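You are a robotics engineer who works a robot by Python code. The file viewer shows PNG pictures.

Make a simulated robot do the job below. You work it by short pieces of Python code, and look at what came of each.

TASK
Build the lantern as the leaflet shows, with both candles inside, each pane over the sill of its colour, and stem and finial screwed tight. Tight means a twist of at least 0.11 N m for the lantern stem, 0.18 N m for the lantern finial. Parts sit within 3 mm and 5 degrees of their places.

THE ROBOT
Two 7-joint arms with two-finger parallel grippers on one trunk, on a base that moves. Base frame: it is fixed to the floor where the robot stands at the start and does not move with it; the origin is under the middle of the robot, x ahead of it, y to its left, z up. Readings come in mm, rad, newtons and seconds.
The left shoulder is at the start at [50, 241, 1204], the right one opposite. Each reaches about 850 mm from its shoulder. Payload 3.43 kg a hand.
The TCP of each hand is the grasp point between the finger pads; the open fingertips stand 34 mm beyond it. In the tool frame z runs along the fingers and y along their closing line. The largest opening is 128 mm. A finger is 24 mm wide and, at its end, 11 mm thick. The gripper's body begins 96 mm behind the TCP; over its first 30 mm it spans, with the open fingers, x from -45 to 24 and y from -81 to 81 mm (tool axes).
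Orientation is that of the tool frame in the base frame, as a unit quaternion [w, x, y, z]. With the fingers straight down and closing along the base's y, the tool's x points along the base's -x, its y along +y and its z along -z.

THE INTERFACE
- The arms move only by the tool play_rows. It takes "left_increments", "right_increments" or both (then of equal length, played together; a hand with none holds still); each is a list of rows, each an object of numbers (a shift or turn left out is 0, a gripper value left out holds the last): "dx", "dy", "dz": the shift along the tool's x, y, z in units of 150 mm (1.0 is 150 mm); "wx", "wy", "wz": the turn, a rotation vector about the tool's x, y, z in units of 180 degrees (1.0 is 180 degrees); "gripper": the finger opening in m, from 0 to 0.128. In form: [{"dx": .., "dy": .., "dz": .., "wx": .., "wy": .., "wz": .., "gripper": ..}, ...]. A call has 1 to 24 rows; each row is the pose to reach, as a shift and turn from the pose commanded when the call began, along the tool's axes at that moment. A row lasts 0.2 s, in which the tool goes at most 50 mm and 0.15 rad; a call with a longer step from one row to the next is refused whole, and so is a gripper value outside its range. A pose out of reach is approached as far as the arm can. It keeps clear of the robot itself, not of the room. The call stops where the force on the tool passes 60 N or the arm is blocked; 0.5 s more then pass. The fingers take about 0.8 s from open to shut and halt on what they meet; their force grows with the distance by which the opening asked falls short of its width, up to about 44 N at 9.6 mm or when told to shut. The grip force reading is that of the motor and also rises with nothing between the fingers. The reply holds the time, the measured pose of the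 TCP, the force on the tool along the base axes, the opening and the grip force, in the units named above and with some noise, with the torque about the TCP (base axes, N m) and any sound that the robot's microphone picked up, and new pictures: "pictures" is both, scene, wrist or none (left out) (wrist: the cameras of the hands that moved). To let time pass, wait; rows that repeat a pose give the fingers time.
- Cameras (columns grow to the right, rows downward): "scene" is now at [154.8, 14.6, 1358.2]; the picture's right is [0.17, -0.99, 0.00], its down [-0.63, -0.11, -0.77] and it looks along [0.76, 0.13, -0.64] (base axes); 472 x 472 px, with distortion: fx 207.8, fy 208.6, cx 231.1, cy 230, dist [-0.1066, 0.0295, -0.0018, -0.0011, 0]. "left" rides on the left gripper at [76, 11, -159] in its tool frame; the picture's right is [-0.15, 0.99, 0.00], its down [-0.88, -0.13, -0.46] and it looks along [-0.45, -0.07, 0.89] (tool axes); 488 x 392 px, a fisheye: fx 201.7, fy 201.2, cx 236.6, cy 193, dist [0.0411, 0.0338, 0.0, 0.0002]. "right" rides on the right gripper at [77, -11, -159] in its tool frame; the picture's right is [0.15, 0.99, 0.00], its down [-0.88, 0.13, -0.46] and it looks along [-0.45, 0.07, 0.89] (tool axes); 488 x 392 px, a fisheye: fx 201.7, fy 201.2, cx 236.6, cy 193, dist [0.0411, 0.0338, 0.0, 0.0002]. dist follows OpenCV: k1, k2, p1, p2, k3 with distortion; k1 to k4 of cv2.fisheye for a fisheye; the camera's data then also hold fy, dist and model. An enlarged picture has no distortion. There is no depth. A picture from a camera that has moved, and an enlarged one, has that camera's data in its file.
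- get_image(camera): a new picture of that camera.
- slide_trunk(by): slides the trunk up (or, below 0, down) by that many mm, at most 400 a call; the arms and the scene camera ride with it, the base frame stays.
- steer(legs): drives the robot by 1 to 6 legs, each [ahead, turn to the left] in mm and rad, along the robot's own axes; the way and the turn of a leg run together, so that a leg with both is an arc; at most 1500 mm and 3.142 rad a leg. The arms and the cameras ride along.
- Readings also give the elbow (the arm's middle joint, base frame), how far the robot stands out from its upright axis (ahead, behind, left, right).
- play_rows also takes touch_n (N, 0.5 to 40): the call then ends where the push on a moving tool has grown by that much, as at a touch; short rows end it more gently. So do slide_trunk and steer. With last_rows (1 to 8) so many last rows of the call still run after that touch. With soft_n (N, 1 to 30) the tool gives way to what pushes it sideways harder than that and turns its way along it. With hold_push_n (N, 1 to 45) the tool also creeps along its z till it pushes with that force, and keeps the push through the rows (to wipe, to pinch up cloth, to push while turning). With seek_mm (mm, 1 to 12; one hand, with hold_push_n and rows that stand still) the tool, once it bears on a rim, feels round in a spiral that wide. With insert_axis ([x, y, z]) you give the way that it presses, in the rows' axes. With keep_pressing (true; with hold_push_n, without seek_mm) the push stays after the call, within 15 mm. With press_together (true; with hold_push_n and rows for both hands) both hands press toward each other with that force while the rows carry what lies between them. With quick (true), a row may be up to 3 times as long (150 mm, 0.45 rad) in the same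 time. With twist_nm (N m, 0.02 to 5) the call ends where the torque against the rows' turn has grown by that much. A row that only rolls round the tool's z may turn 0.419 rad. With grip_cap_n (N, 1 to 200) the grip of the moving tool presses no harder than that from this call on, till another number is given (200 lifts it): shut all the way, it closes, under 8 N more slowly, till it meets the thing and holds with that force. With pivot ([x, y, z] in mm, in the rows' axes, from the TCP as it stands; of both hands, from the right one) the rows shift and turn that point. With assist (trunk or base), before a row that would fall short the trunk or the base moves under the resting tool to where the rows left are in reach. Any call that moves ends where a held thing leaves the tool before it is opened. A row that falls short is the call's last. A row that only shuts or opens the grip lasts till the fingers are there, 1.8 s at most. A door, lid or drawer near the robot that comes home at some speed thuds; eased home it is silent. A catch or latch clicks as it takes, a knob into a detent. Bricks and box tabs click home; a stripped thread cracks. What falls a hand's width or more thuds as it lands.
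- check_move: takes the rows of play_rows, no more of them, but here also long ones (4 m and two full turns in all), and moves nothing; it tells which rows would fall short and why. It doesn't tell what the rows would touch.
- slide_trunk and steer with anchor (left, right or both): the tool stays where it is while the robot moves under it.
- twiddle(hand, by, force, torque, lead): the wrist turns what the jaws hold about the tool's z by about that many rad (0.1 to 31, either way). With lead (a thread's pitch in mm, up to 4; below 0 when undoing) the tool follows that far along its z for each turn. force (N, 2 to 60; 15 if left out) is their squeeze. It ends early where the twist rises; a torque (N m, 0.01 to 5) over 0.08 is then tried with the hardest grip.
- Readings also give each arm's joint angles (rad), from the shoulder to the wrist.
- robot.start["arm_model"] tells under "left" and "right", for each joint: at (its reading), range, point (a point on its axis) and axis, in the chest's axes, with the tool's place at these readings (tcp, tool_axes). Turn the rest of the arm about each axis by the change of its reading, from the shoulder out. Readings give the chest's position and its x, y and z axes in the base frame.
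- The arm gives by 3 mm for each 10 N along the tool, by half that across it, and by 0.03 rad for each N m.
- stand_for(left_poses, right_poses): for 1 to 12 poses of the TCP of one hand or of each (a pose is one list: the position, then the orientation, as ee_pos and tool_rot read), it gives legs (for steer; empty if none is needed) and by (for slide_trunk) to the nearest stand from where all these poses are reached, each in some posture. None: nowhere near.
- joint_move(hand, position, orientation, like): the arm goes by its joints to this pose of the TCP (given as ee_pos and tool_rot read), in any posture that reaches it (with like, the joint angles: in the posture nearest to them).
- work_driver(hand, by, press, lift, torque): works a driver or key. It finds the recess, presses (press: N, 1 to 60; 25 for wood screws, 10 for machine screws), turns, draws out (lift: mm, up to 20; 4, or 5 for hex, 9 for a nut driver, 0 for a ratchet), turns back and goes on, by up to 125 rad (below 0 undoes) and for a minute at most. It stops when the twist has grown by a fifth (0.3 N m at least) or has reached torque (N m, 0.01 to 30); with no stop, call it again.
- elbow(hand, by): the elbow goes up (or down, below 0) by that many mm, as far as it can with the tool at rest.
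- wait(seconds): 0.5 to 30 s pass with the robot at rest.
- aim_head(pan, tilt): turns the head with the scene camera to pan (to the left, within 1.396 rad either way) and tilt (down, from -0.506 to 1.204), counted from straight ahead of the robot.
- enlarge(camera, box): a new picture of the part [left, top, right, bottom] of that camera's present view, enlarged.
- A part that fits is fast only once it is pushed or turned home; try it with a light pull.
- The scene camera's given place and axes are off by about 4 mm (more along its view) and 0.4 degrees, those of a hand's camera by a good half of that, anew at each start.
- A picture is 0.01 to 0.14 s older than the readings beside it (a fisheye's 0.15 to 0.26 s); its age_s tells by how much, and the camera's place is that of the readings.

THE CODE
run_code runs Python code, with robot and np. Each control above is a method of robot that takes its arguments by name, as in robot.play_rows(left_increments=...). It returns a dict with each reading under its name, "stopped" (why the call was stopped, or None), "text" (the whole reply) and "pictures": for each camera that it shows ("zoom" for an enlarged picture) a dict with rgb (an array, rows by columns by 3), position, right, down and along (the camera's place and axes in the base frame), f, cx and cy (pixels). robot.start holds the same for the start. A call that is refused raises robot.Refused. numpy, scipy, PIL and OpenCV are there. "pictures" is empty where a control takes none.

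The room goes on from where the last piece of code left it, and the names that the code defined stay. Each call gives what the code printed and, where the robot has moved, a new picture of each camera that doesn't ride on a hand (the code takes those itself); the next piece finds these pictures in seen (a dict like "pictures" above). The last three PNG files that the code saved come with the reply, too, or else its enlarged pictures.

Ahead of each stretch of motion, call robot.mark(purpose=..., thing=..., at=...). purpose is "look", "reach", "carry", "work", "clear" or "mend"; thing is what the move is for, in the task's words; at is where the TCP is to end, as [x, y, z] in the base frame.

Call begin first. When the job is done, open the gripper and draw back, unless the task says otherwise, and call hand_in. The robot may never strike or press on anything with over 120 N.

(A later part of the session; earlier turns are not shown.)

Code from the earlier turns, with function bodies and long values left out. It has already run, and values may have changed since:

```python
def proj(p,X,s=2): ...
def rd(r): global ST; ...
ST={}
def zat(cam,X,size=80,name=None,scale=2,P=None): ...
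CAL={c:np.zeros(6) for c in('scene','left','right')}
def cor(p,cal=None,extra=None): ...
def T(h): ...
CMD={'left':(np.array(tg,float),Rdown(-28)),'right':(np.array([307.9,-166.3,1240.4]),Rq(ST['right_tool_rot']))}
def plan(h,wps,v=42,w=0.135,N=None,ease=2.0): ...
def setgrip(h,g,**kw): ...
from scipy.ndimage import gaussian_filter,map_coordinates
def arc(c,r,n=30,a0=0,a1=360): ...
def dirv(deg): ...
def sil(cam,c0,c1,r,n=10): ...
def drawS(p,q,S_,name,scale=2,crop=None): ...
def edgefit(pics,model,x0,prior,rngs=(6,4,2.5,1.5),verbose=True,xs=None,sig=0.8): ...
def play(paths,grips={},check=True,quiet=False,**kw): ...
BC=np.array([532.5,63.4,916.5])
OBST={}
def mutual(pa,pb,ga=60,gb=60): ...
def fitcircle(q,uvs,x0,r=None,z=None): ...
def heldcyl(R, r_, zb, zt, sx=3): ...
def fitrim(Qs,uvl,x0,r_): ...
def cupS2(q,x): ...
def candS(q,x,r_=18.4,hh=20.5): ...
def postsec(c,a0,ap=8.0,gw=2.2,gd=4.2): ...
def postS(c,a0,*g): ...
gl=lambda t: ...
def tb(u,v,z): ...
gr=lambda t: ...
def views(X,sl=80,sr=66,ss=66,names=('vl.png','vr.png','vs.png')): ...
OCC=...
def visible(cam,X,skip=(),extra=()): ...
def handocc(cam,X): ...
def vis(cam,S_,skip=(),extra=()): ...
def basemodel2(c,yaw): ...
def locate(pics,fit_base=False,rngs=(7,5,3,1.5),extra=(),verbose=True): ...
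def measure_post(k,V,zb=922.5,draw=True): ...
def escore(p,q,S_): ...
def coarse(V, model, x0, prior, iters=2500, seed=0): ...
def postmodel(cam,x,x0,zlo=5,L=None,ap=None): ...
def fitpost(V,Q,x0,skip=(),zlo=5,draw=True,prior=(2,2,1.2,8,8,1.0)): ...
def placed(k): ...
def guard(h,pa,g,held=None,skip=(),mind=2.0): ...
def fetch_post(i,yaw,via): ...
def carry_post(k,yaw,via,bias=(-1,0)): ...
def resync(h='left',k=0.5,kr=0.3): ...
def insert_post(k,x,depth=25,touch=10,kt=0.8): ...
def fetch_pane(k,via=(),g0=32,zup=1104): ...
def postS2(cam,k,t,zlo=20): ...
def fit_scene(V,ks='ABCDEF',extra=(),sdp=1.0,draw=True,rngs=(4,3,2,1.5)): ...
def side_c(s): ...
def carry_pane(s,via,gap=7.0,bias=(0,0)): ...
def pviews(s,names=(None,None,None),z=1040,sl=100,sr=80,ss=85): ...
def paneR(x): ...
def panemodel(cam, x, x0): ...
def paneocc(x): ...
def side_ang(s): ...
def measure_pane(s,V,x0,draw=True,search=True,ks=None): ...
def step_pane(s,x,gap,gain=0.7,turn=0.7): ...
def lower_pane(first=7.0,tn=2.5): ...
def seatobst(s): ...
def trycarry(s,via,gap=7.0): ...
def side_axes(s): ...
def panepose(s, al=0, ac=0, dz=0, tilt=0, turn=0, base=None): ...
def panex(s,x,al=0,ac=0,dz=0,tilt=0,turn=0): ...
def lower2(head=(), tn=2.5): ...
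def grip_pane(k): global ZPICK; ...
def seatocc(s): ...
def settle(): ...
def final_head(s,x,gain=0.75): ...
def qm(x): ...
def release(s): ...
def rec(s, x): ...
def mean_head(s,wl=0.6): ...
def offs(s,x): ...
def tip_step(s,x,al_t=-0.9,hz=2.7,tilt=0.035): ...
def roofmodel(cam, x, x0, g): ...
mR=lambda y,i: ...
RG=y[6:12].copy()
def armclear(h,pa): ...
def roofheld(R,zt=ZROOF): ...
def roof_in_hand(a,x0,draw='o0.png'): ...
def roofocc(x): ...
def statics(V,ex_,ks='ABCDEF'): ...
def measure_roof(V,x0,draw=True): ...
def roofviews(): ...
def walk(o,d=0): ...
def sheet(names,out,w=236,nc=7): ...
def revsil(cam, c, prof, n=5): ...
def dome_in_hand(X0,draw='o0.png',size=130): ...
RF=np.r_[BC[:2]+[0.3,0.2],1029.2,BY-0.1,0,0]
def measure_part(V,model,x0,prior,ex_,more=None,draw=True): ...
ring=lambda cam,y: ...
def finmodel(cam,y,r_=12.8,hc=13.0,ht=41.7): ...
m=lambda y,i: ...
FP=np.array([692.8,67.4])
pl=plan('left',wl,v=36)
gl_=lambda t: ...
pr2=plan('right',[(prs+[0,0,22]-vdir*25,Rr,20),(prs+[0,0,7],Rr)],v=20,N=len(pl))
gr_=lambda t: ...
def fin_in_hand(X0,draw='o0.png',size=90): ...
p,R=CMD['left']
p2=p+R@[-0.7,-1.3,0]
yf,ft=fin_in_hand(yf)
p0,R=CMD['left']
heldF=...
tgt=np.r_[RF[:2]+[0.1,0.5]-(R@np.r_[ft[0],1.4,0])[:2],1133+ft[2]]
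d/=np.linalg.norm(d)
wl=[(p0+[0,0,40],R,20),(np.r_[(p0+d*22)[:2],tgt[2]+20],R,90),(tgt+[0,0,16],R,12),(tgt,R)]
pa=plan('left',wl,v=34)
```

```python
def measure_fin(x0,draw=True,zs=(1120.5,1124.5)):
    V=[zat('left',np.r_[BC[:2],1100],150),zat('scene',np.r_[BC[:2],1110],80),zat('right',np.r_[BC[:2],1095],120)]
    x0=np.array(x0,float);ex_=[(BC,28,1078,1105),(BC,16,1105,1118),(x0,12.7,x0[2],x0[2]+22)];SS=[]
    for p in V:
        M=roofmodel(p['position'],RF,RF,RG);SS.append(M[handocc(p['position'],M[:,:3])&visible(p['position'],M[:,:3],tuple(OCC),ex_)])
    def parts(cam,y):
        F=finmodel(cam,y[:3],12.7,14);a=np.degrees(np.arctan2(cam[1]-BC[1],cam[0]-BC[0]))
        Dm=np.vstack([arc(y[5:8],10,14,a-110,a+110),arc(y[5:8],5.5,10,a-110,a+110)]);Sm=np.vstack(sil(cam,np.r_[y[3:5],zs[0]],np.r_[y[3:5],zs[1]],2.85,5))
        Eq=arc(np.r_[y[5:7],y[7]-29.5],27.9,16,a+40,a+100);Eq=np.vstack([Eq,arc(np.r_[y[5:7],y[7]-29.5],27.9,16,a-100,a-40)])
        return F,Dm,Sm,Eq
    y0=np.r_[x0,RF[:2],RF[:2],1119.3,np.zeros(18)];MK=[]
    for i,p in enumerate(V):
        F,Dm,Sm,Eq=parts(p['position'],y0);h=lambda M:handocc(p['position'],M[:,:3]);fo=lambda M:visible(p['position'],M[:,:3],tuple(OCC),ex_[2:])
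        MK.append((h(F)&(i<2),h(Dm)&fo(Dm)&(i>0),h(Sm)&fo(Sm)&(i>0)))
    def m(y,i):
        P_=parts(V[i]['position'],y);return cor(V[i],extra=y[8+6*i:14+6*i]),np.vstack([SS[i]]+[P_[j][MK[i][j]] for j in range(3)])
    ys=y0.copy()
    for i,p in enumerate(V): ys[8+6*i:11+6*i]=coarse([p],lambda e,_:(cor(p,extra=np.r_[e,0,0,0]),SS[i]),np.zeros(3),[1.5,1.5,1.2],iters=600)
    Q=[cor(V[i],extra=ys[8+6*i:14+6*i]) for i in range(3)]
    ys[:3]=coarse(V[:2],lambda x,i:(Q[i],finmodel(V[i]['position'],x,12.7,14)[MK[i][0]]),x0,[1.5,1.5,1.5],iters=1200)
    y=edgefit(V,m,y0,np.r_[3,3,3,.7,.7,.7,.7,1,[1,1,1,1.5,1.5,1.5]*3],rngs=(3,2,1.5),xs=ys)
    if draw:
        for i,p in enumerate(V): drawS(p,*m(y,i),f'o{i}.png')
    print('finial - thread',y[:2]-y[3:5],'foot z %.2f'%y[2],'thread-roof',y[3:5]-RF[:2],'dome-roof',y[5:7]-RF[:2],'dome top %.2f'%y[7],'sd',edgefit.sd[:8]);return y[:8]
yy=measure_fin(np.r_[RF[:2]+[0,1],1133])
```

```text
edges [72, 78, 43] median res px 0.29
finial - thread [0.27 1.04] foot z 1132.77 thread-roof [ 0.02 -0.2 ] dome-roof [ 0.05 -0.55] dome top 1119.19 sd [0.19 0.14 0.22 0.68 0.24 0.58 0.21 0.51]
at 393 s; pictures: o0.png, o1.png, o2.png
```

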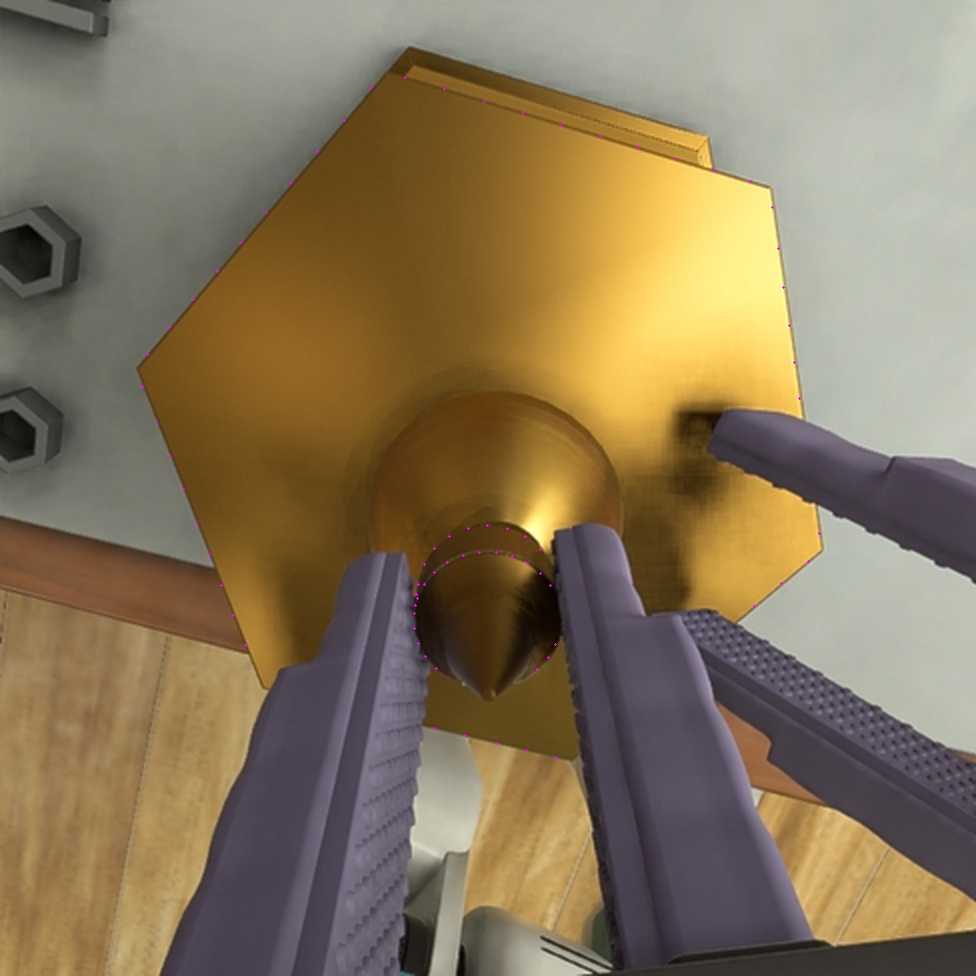

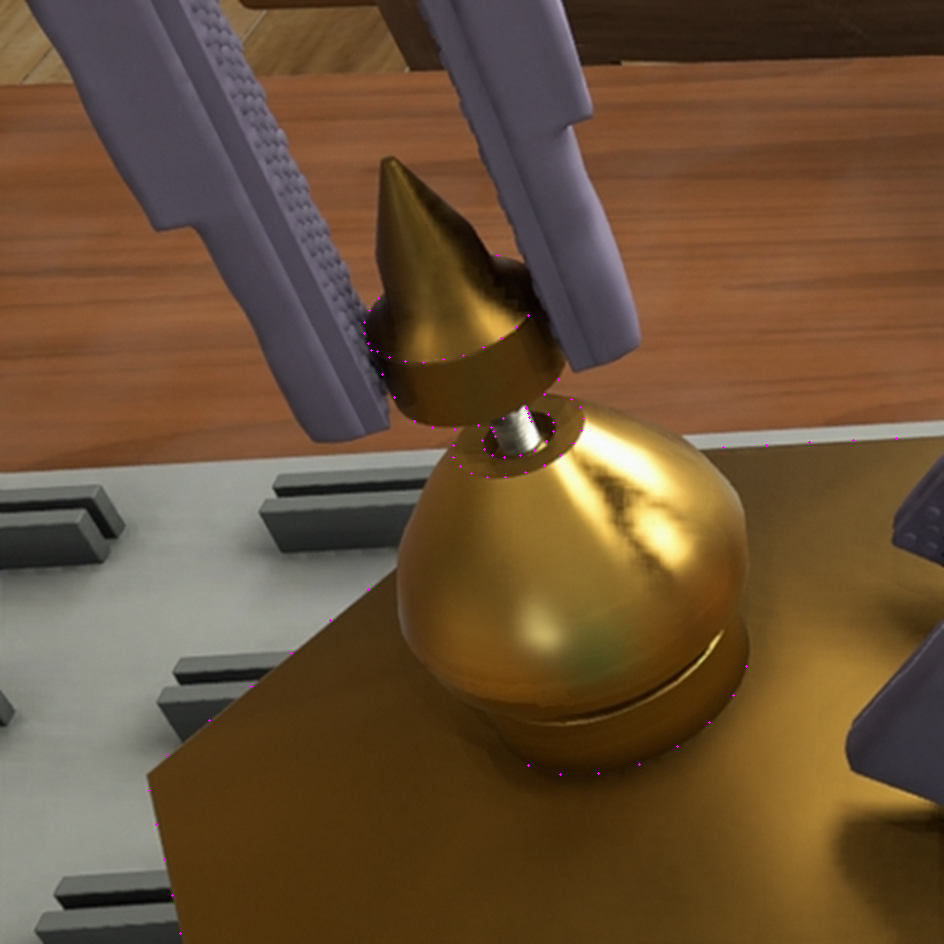

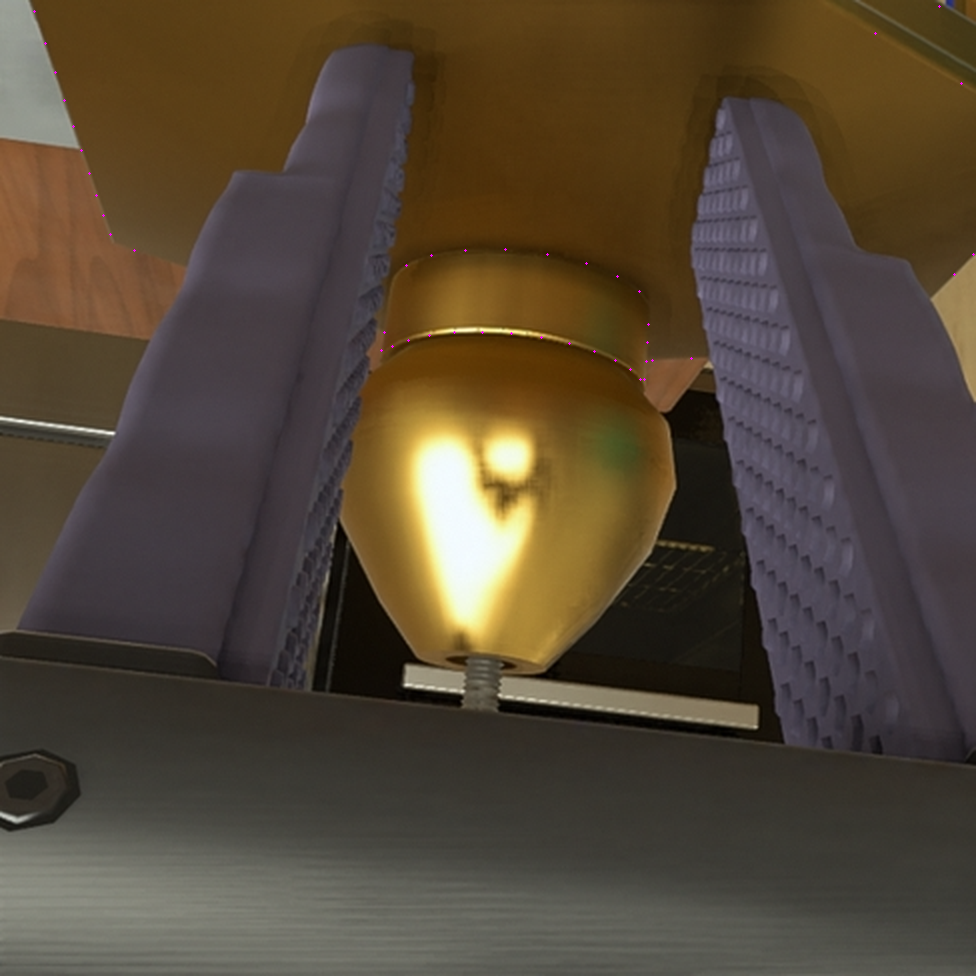

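```python
p,R=CMD['left'];dz0=p[2]-yy[2]
zs=[1131.5,1130.2,1129,1127.8,1126.6,1125.4,1124.2,1123,1121.8,1120.6]
pa=[(np.r_[p[:2]+np.array([-0.25,-0.85])*min(1,0.8+i),z+dz0],R,0) for i,z in enumerate(zs)]
r=play({'left':pa},touch_n=3.5);settle();print(ST['left_wrist_force'],ST['left_ft_torque'],T('left')[0][2]-dz0)
yy=measure_fin(np.r_[RF[:2],T('left')[0][2]-dz0],zs=(1120,1122))
```

```text
left pos [ 532.1   63.5 1166.7] err [-0.13 -1.1   0.  ] rot err mrad [ 2.2 -1.8 -2.9] F [-0.4, -0.2, -1.9] M [0.02, 0.0, 0.02] w 24.8 gf 35.3 q [ 2.33  0.92 -1.89  1.93  2.09 -1.7  -1.51]
t 395.3 chest [80.6, 35.3, 1218.7] | left joints allow a turn about the tool's z of: [1.571, -4.712] ; stopped in row 7 (left hand): the force on the tool changed by as much as was asked; the commanded pose now lies on the row's line, as far along as the tool got
[-3.0, 0.8, 0.4] [0.01, 0.08, 0.01] 1127.3544409922315
edges [81, 73, 44] median res px 0.26
finial - thread [ 0.15 -0.21] foot z 1127.04 thread-roof [0. 0.] dome-roof [ 0.11 -0.52] dome top 1119.13 sd [0.18 0.14 0.21 0.7  0.7  0.58 0.22 0.52]
at 396 s; pictures: scene, o0.png, o1.png, o2.png
```

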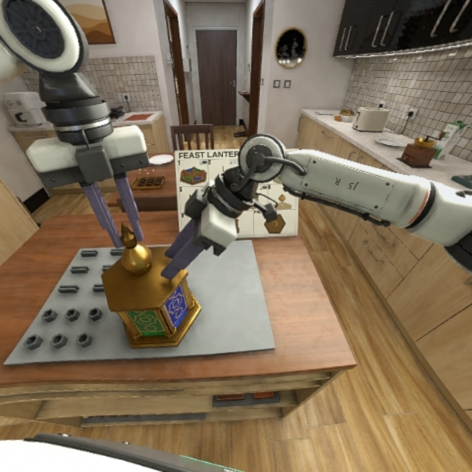

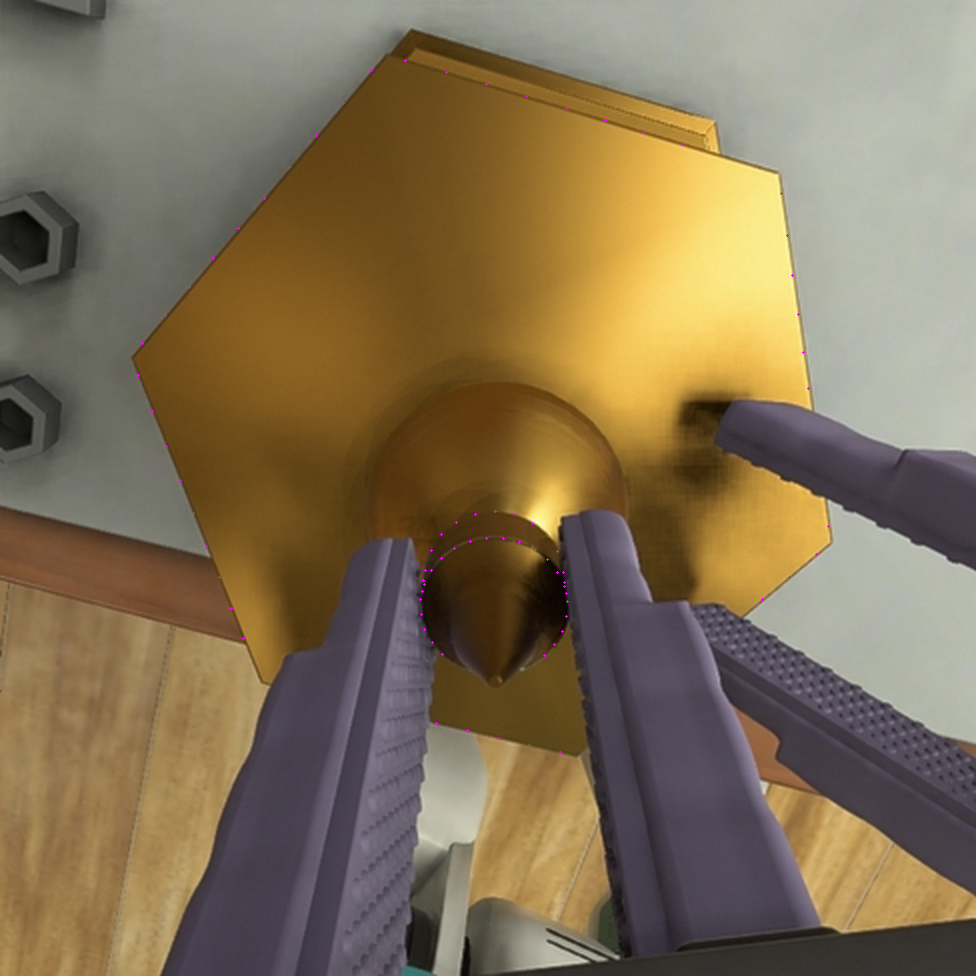

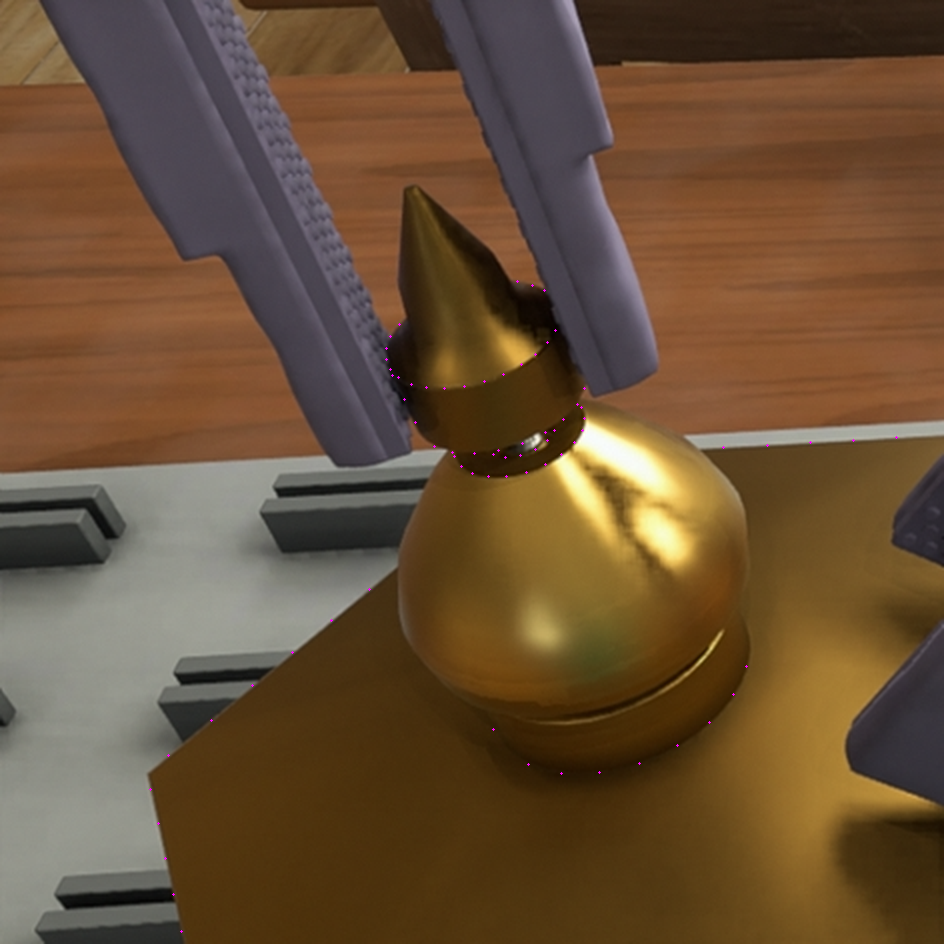

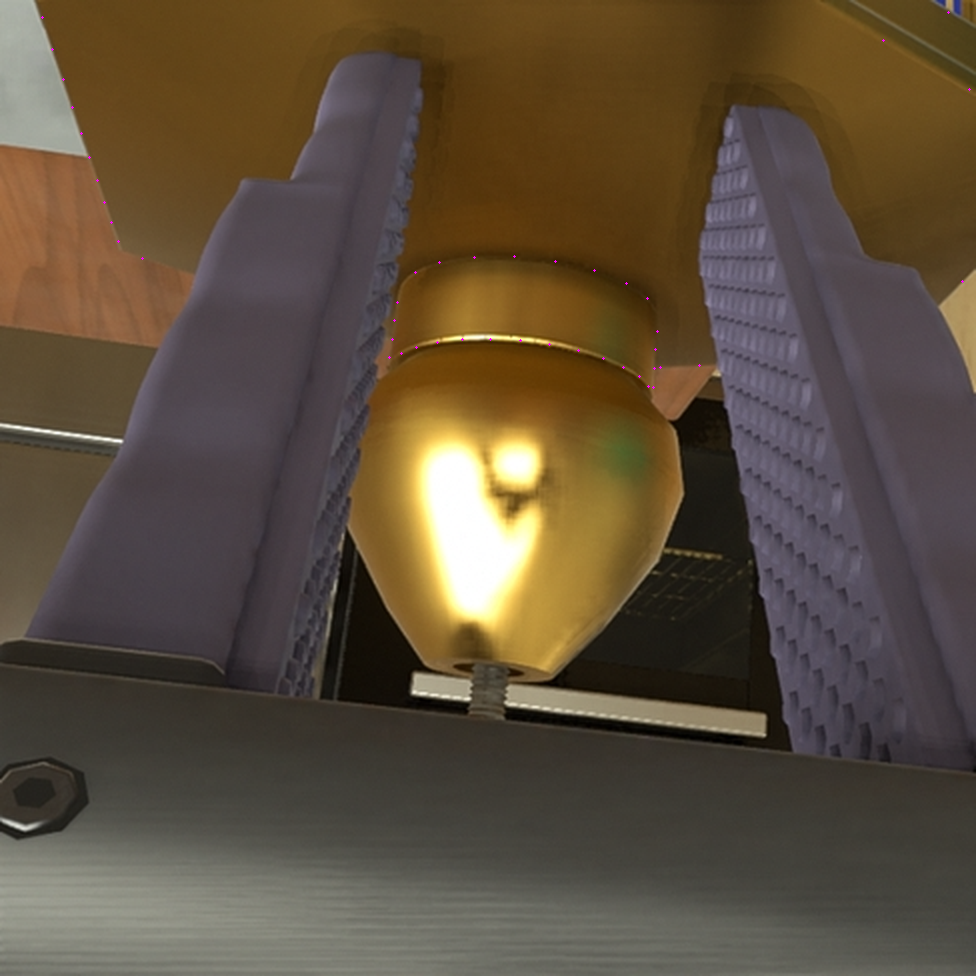

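```python
c=zat('right',np.r_[BC[:2],1121],24,'c.png',scale=2)
q=cor(c);zs_=np.arange(1119.5,1126.5,0.02);a_=np.degrees(np.arctan2(*(np.array(q['position'])[:2]-BC[:2])[::-1]))
gray=c['rgb'].astype(float).mean(2)
for off_ in(0,40,-40):
    X=np.c_[np.tile(RF[:2]+2.9*dirv(a_+off_)[:2],(len(zs_),1)),zs_];u_=proj(q,X,1);I=map_coordinates(gray,[u_[:,1],u_[:,0]],order=1);I=(I-np.polyval(np.polyfit(zs_-1123,I,2),zs_-1123))*np.hanning(len(I))
    ps=np.arange(0.6,2.0,0.01);amp=[abs((I*np.exp(2j*np.pi*zs_/p_)).sum()) for p_ in ps];print('pitch',ps[int(np.argmax(amp))])
p,R=CMD['right']
robot.mark(purpose='work',thing='lantern',at=[514,-10,1079])
r=play({'right':[(p-[0,0,z],R,0) for z in(2.5,4.5,6,7.5,9,10.5,12)]},touch_n=3);print(r['stopped'])
```

```text
pitch 1.990000000000001
pitch 1.0100000000000002
pitch 1.0000000000000004
right pos [ 513.8  -10.3 1081.5] err [ 0.07 -0.44  0.  ] rot err mrad [-3.7  0.3 11. ] F [0.5, -0.5, 0.0] M [0.0, 0.01, 0.0] w 40.1 gf 0.1 q [ 1.59  0.14 -1.46  1.5  -1.23  1.08  2.61]
t 397.5 chest [80.4, 35.4, 1218.7] | right joints allow a turn about the tool's z of: [1.396, -5.585] ; stopped in row 6 (right hand): the force on the tool changed by as much as was asked; the commanded pose now lies on the row's line, as far along as the tool got
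stopped in row 6 (right hand): the force on the tool changed by as much as was asked; the commanded pose now lies on the row's line, as far along as the tool got
at 397 s; pictures: scene, c.png
```

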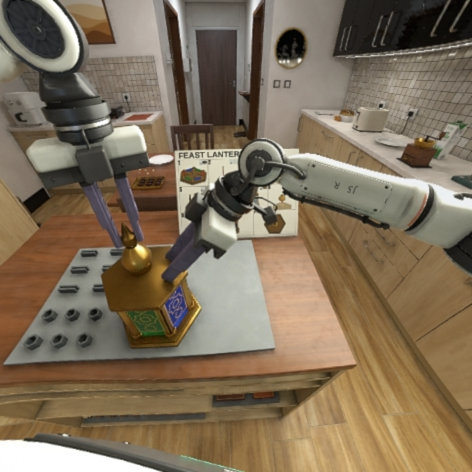

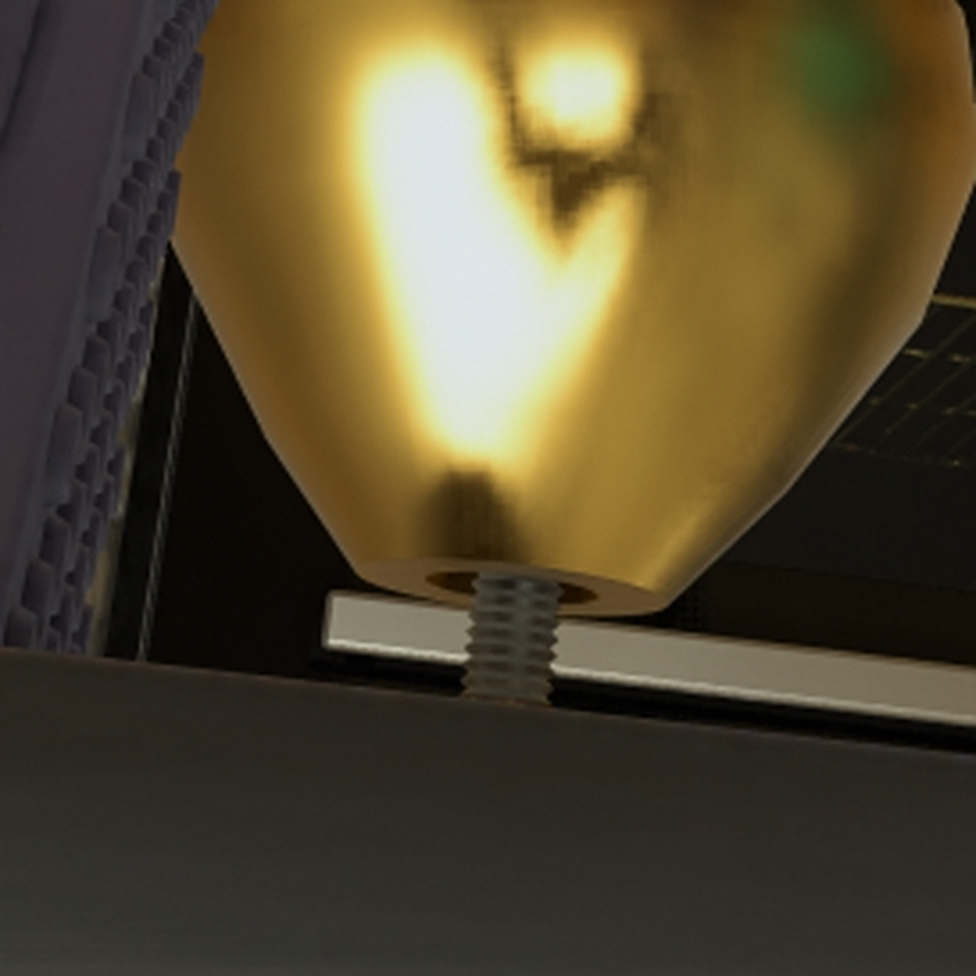

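```python
p,R=CMD['right'];ax=[float(a) for a in R.T@[0,0,-1.]]
try:
    r=rd(robot.play_rows(right_increments=[{'dx':0.0}]*2,hold_push_n=7,insert_axis=ax,keep_pressing=True));print(r['text'][-400:])
except robot.Refused as e: print('refused',e)
settle();print(T('right')[0],ST['right_wrist_force'],ST['left_wrist_force'],T('left')[0])
```

```text
t_elbow: [267.3, -369.7, 1225.1]
right joints allow a turn about the tool's z of: [1.396, -5.585]
trunk travel left (down, up): [-390.0, 11.0]
robot x, y, heading: [82.4, 35.1, -0.503]
stands out: [493.0, 280.0, 544.0, 322.0]
chest position: [80.2, 35.5, 1218.4]
chest axes: [[0.8769, -0.4807, 0.0007], [0.4807, 0.8769, 0.0004], [-0.0008, -0.0001, 1.0]]
head pan, tilt: [0.171, 0.696]
stops so far: 1
[ 514.   -10.2 1081.3] [-0.8, -1.3, 8.6] [-1.7, 0.7, 0.0] [ 532.2   63.3 1166.8]
at 399 s; pictures: scene
```

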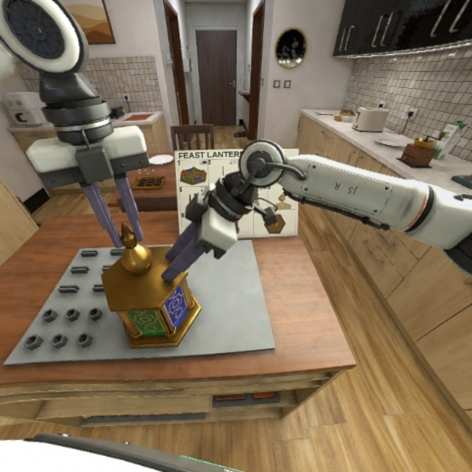

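```python
for i in range(2): yf,ft=fin_in_hand(np.r_[RF[:2],1127.0],size=90)
print(CAL['left'])
a=zat('left',np.r_[RF[:2],1140],200,'a.png')
```

```text
edges [37] median res px 0.33
finial foot [ 532.15   62.52 1127.76] in tool [-0.25  0.83 39.04]
edges [37] median res px 0.32
finial foot [ 532.14   62.51 1127.72] in tool [-0.26  0.84 39.08]
[ 0.25  0.36 -0.91  1.88  0.68 -0.67]
at 399 s; pictures: o0.png, a.png
```

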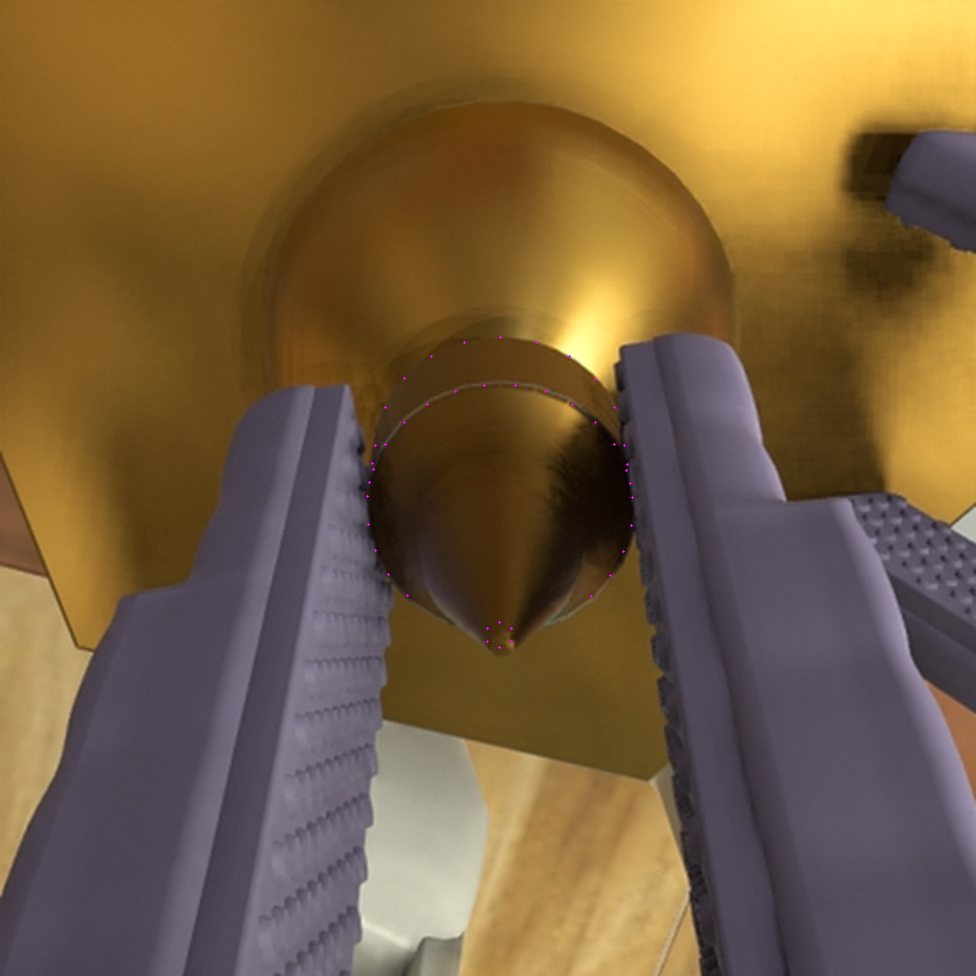

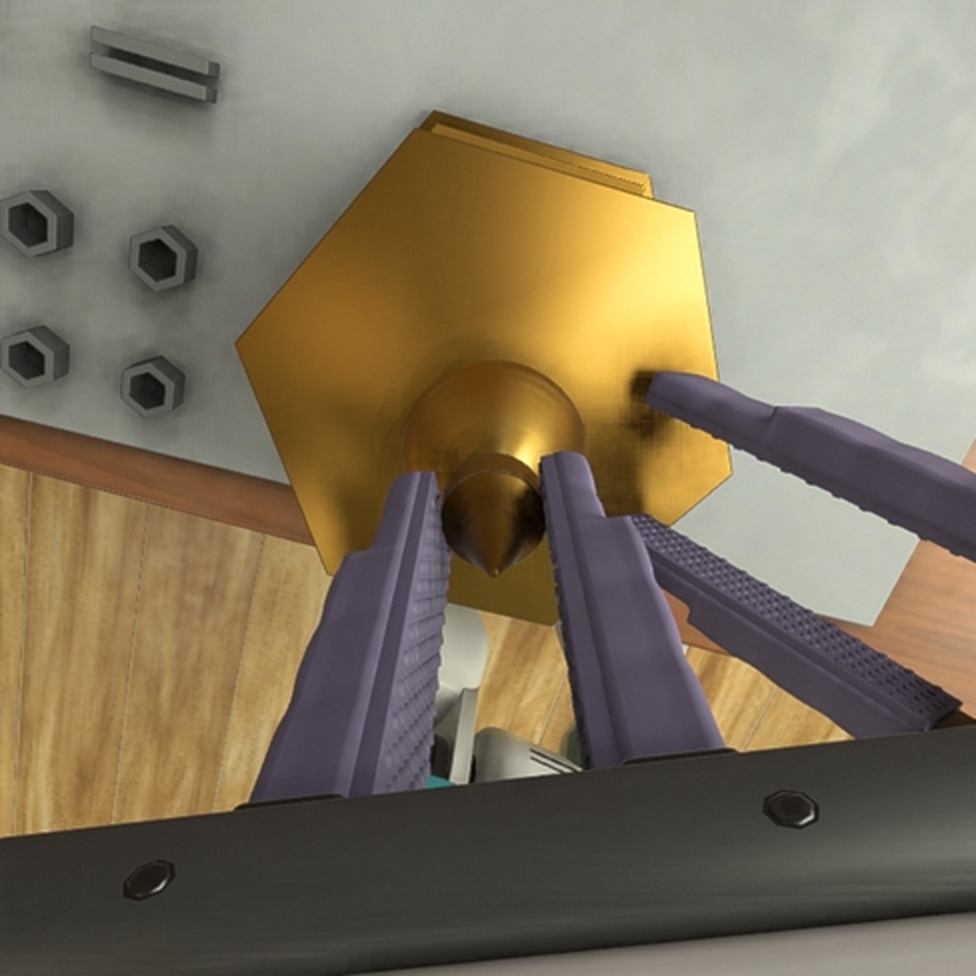

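```python
robot.mark(purpose='work',thing='finial',at=[532,63,1159])
rows=[{'wz':float(a/np.pi)} for a in(0.15,0.4,0.7,1.0,1.25,1.4)]
r=rd(robot.play_rows(left_increments=rows,hold_push_n=3,twist_nm=0.15));print(r['stopped'],T('left')[0],ST['left_wrist_force'],ST['left_ft_torque'],ST['left_joint angles'][6])
r=rd(robot.play_rows(left_increments=[{'dz':-z/150} for z in(0.7,1.4,2.1,2.8)],touch_n=5));print(r['stopped'],T('left')[0],ST['left_wrist_force'],ST['right_wrist_force'])
settle();print(T('left')[0],ST['left_wrist_force']);CMD['left']=T('left')
b=zat('scene',np.r_[BC[:2],1130],60,'b.png')
```

```text
None [ 532.9   62.8 1161.6] [-1.3, 0.6, 2.3] [0.05, 0.1, 0.0] -2.855
None [ 533.1   62.8 1161.6] [-1.6, 1.2, -2.8] [-1.6, -1.2, 6.9]
[ 533.1   62.8 1161.6] [-1.8, 1.4, -4.1]
at 402 s; pictures: scene, b.png
```

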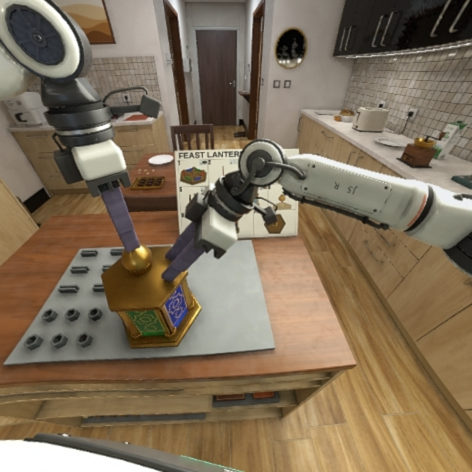

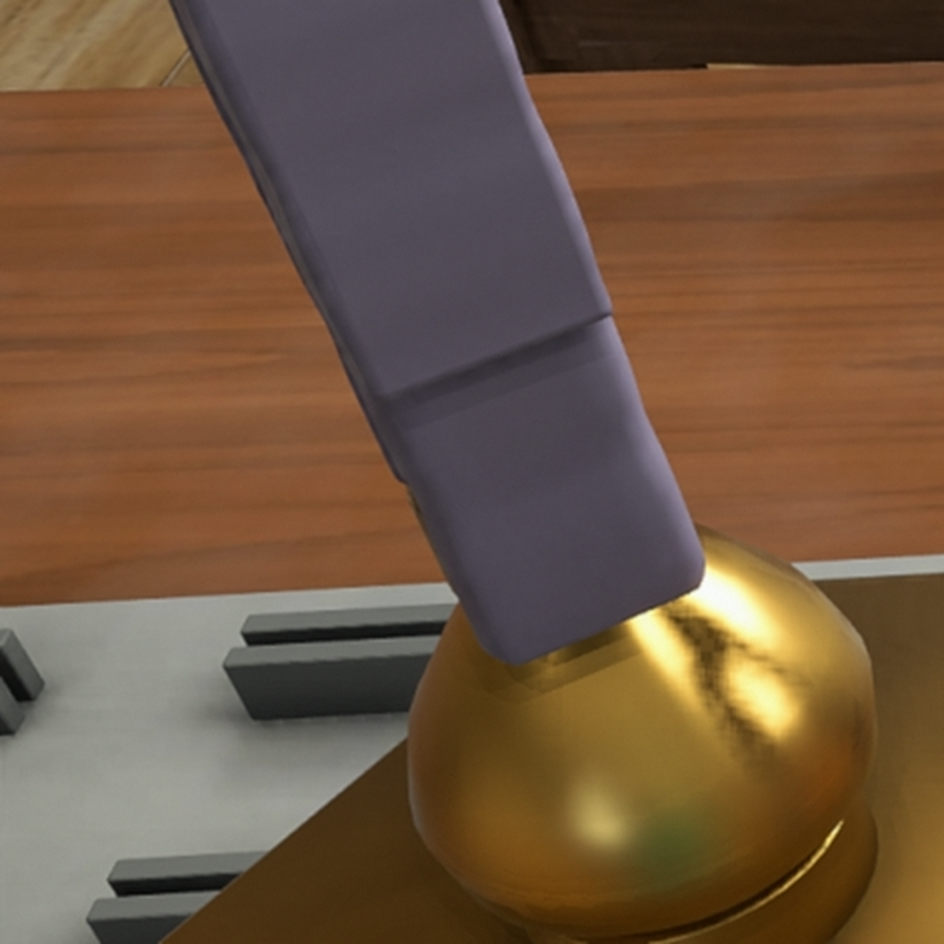

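```python
c=zat('right',np.r_[BC[:2],1112],60,'c.png')
yf,ft=fin_in_hand(np.r_[RF[:2],1122.3],size=90)
```

```text
edges [36] median res px 0.43
finial foot [ 529.63   64.45 1122.53] in tool [-2.58  2.89 39.07]
at 402 s; pictures: c.png, o0.png
```

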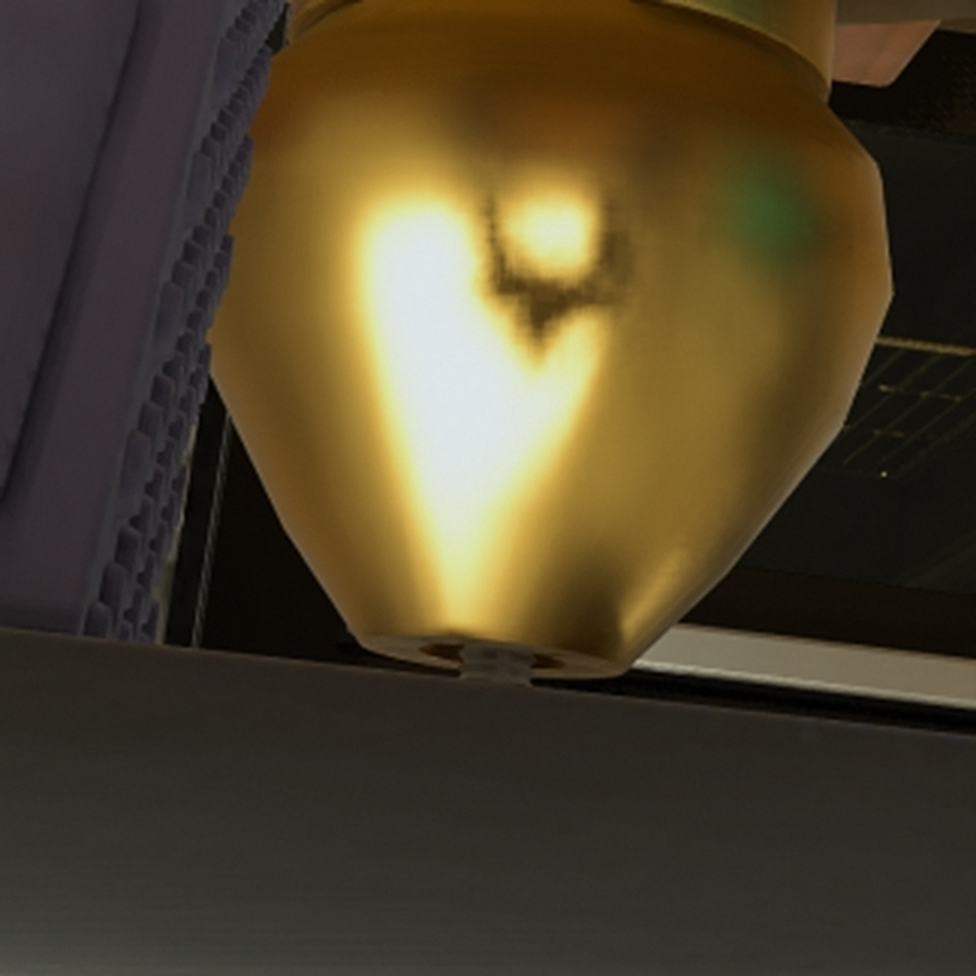

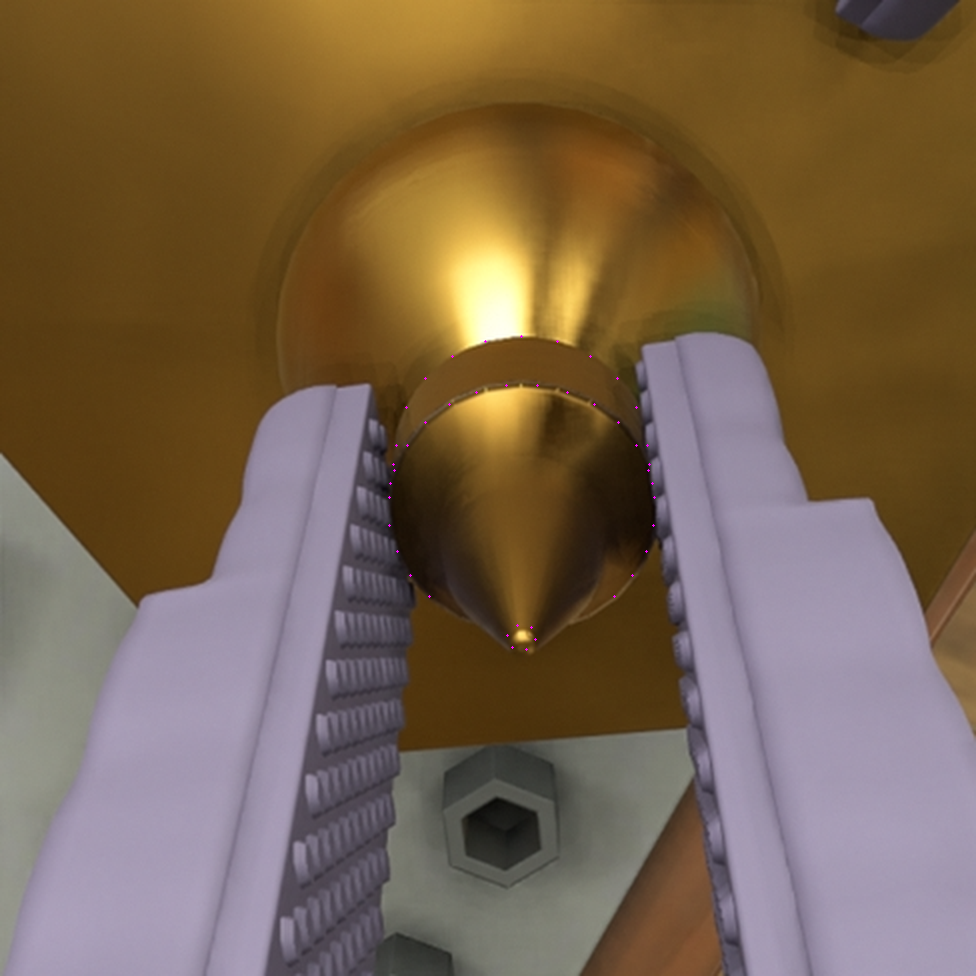

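```python
r=rd(robot.twiddle(hand='left',by=28,force=18,torque=0.24,lead=1.0));print(r['text'])
CMD['left']=T('left');settle()
b=zat('scene',np.r_[BC[:2],1130],60,'b.png');c=zat('right',np.r_[BC[:2],1112],60,'c.png');a=zat('scene',np.r_[BC[:2],1010],150,'a.png')
```

```text
t: 468.5
left_ee_pos: [531.7, 64.3, 1161.5]
left_tool_rot: [-0.001, 0.857, -0.515, 0.001]
left_wrist_force: [-0.7, 0.4, 0.9]
left_mean force: [-0.11, 0.13, -0.19]
left_ft_torque: [0.01, 0.0, -0.04]
left_grip_width: 39.2
left_gripper_force: 0.2
left_joint angles: [1.77, 0.916, -1.201, 1.939, 1.897, -2.011, -2.602]
left_elbow: [524.4, 332.1, 1261.8]
right_ee_pos: [514.1, -9.4, 1080.2]
right_tool_rot: [0.27, -0.58, 0.739, 0.211]
right_wrist_force: [-0.8, -0.5, 5.4]
right_mean force: [-0.39, -0.45, 6.66]
right_still pressing with: 7
right_ft_torque: [0.07, 0.05, 0.04]
right_grip_width: 40.2
right_gripper_force: 0.6
right_joint angles: [1.59, 0.138, -1.452, 1.497, -1.223, 1.073, 2.602]
right_elbow: [270.5, -368.4, 1224.4]
trunk travel left (down, up): [-390.0, 11.0]
robot x, y, heading: [82.4, 35.1, -0.503]
stands out: [493.0, 280.0, 544.0, 321.0]
chest position: [79.4, 35.5, 1215.9]
chest axes: [[0.8769, -0.4807, 0.0004], [0.4807, 0.8769, 0.0003], [-0.0005, -0.0001, 1.0]]
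head pan, tilt: [0.171, 0.696]
stops so far: 1
fingers rolled: 18.675
strokes: 7
at 469 s; pictures: scene, b.png, c.png, a.png
```

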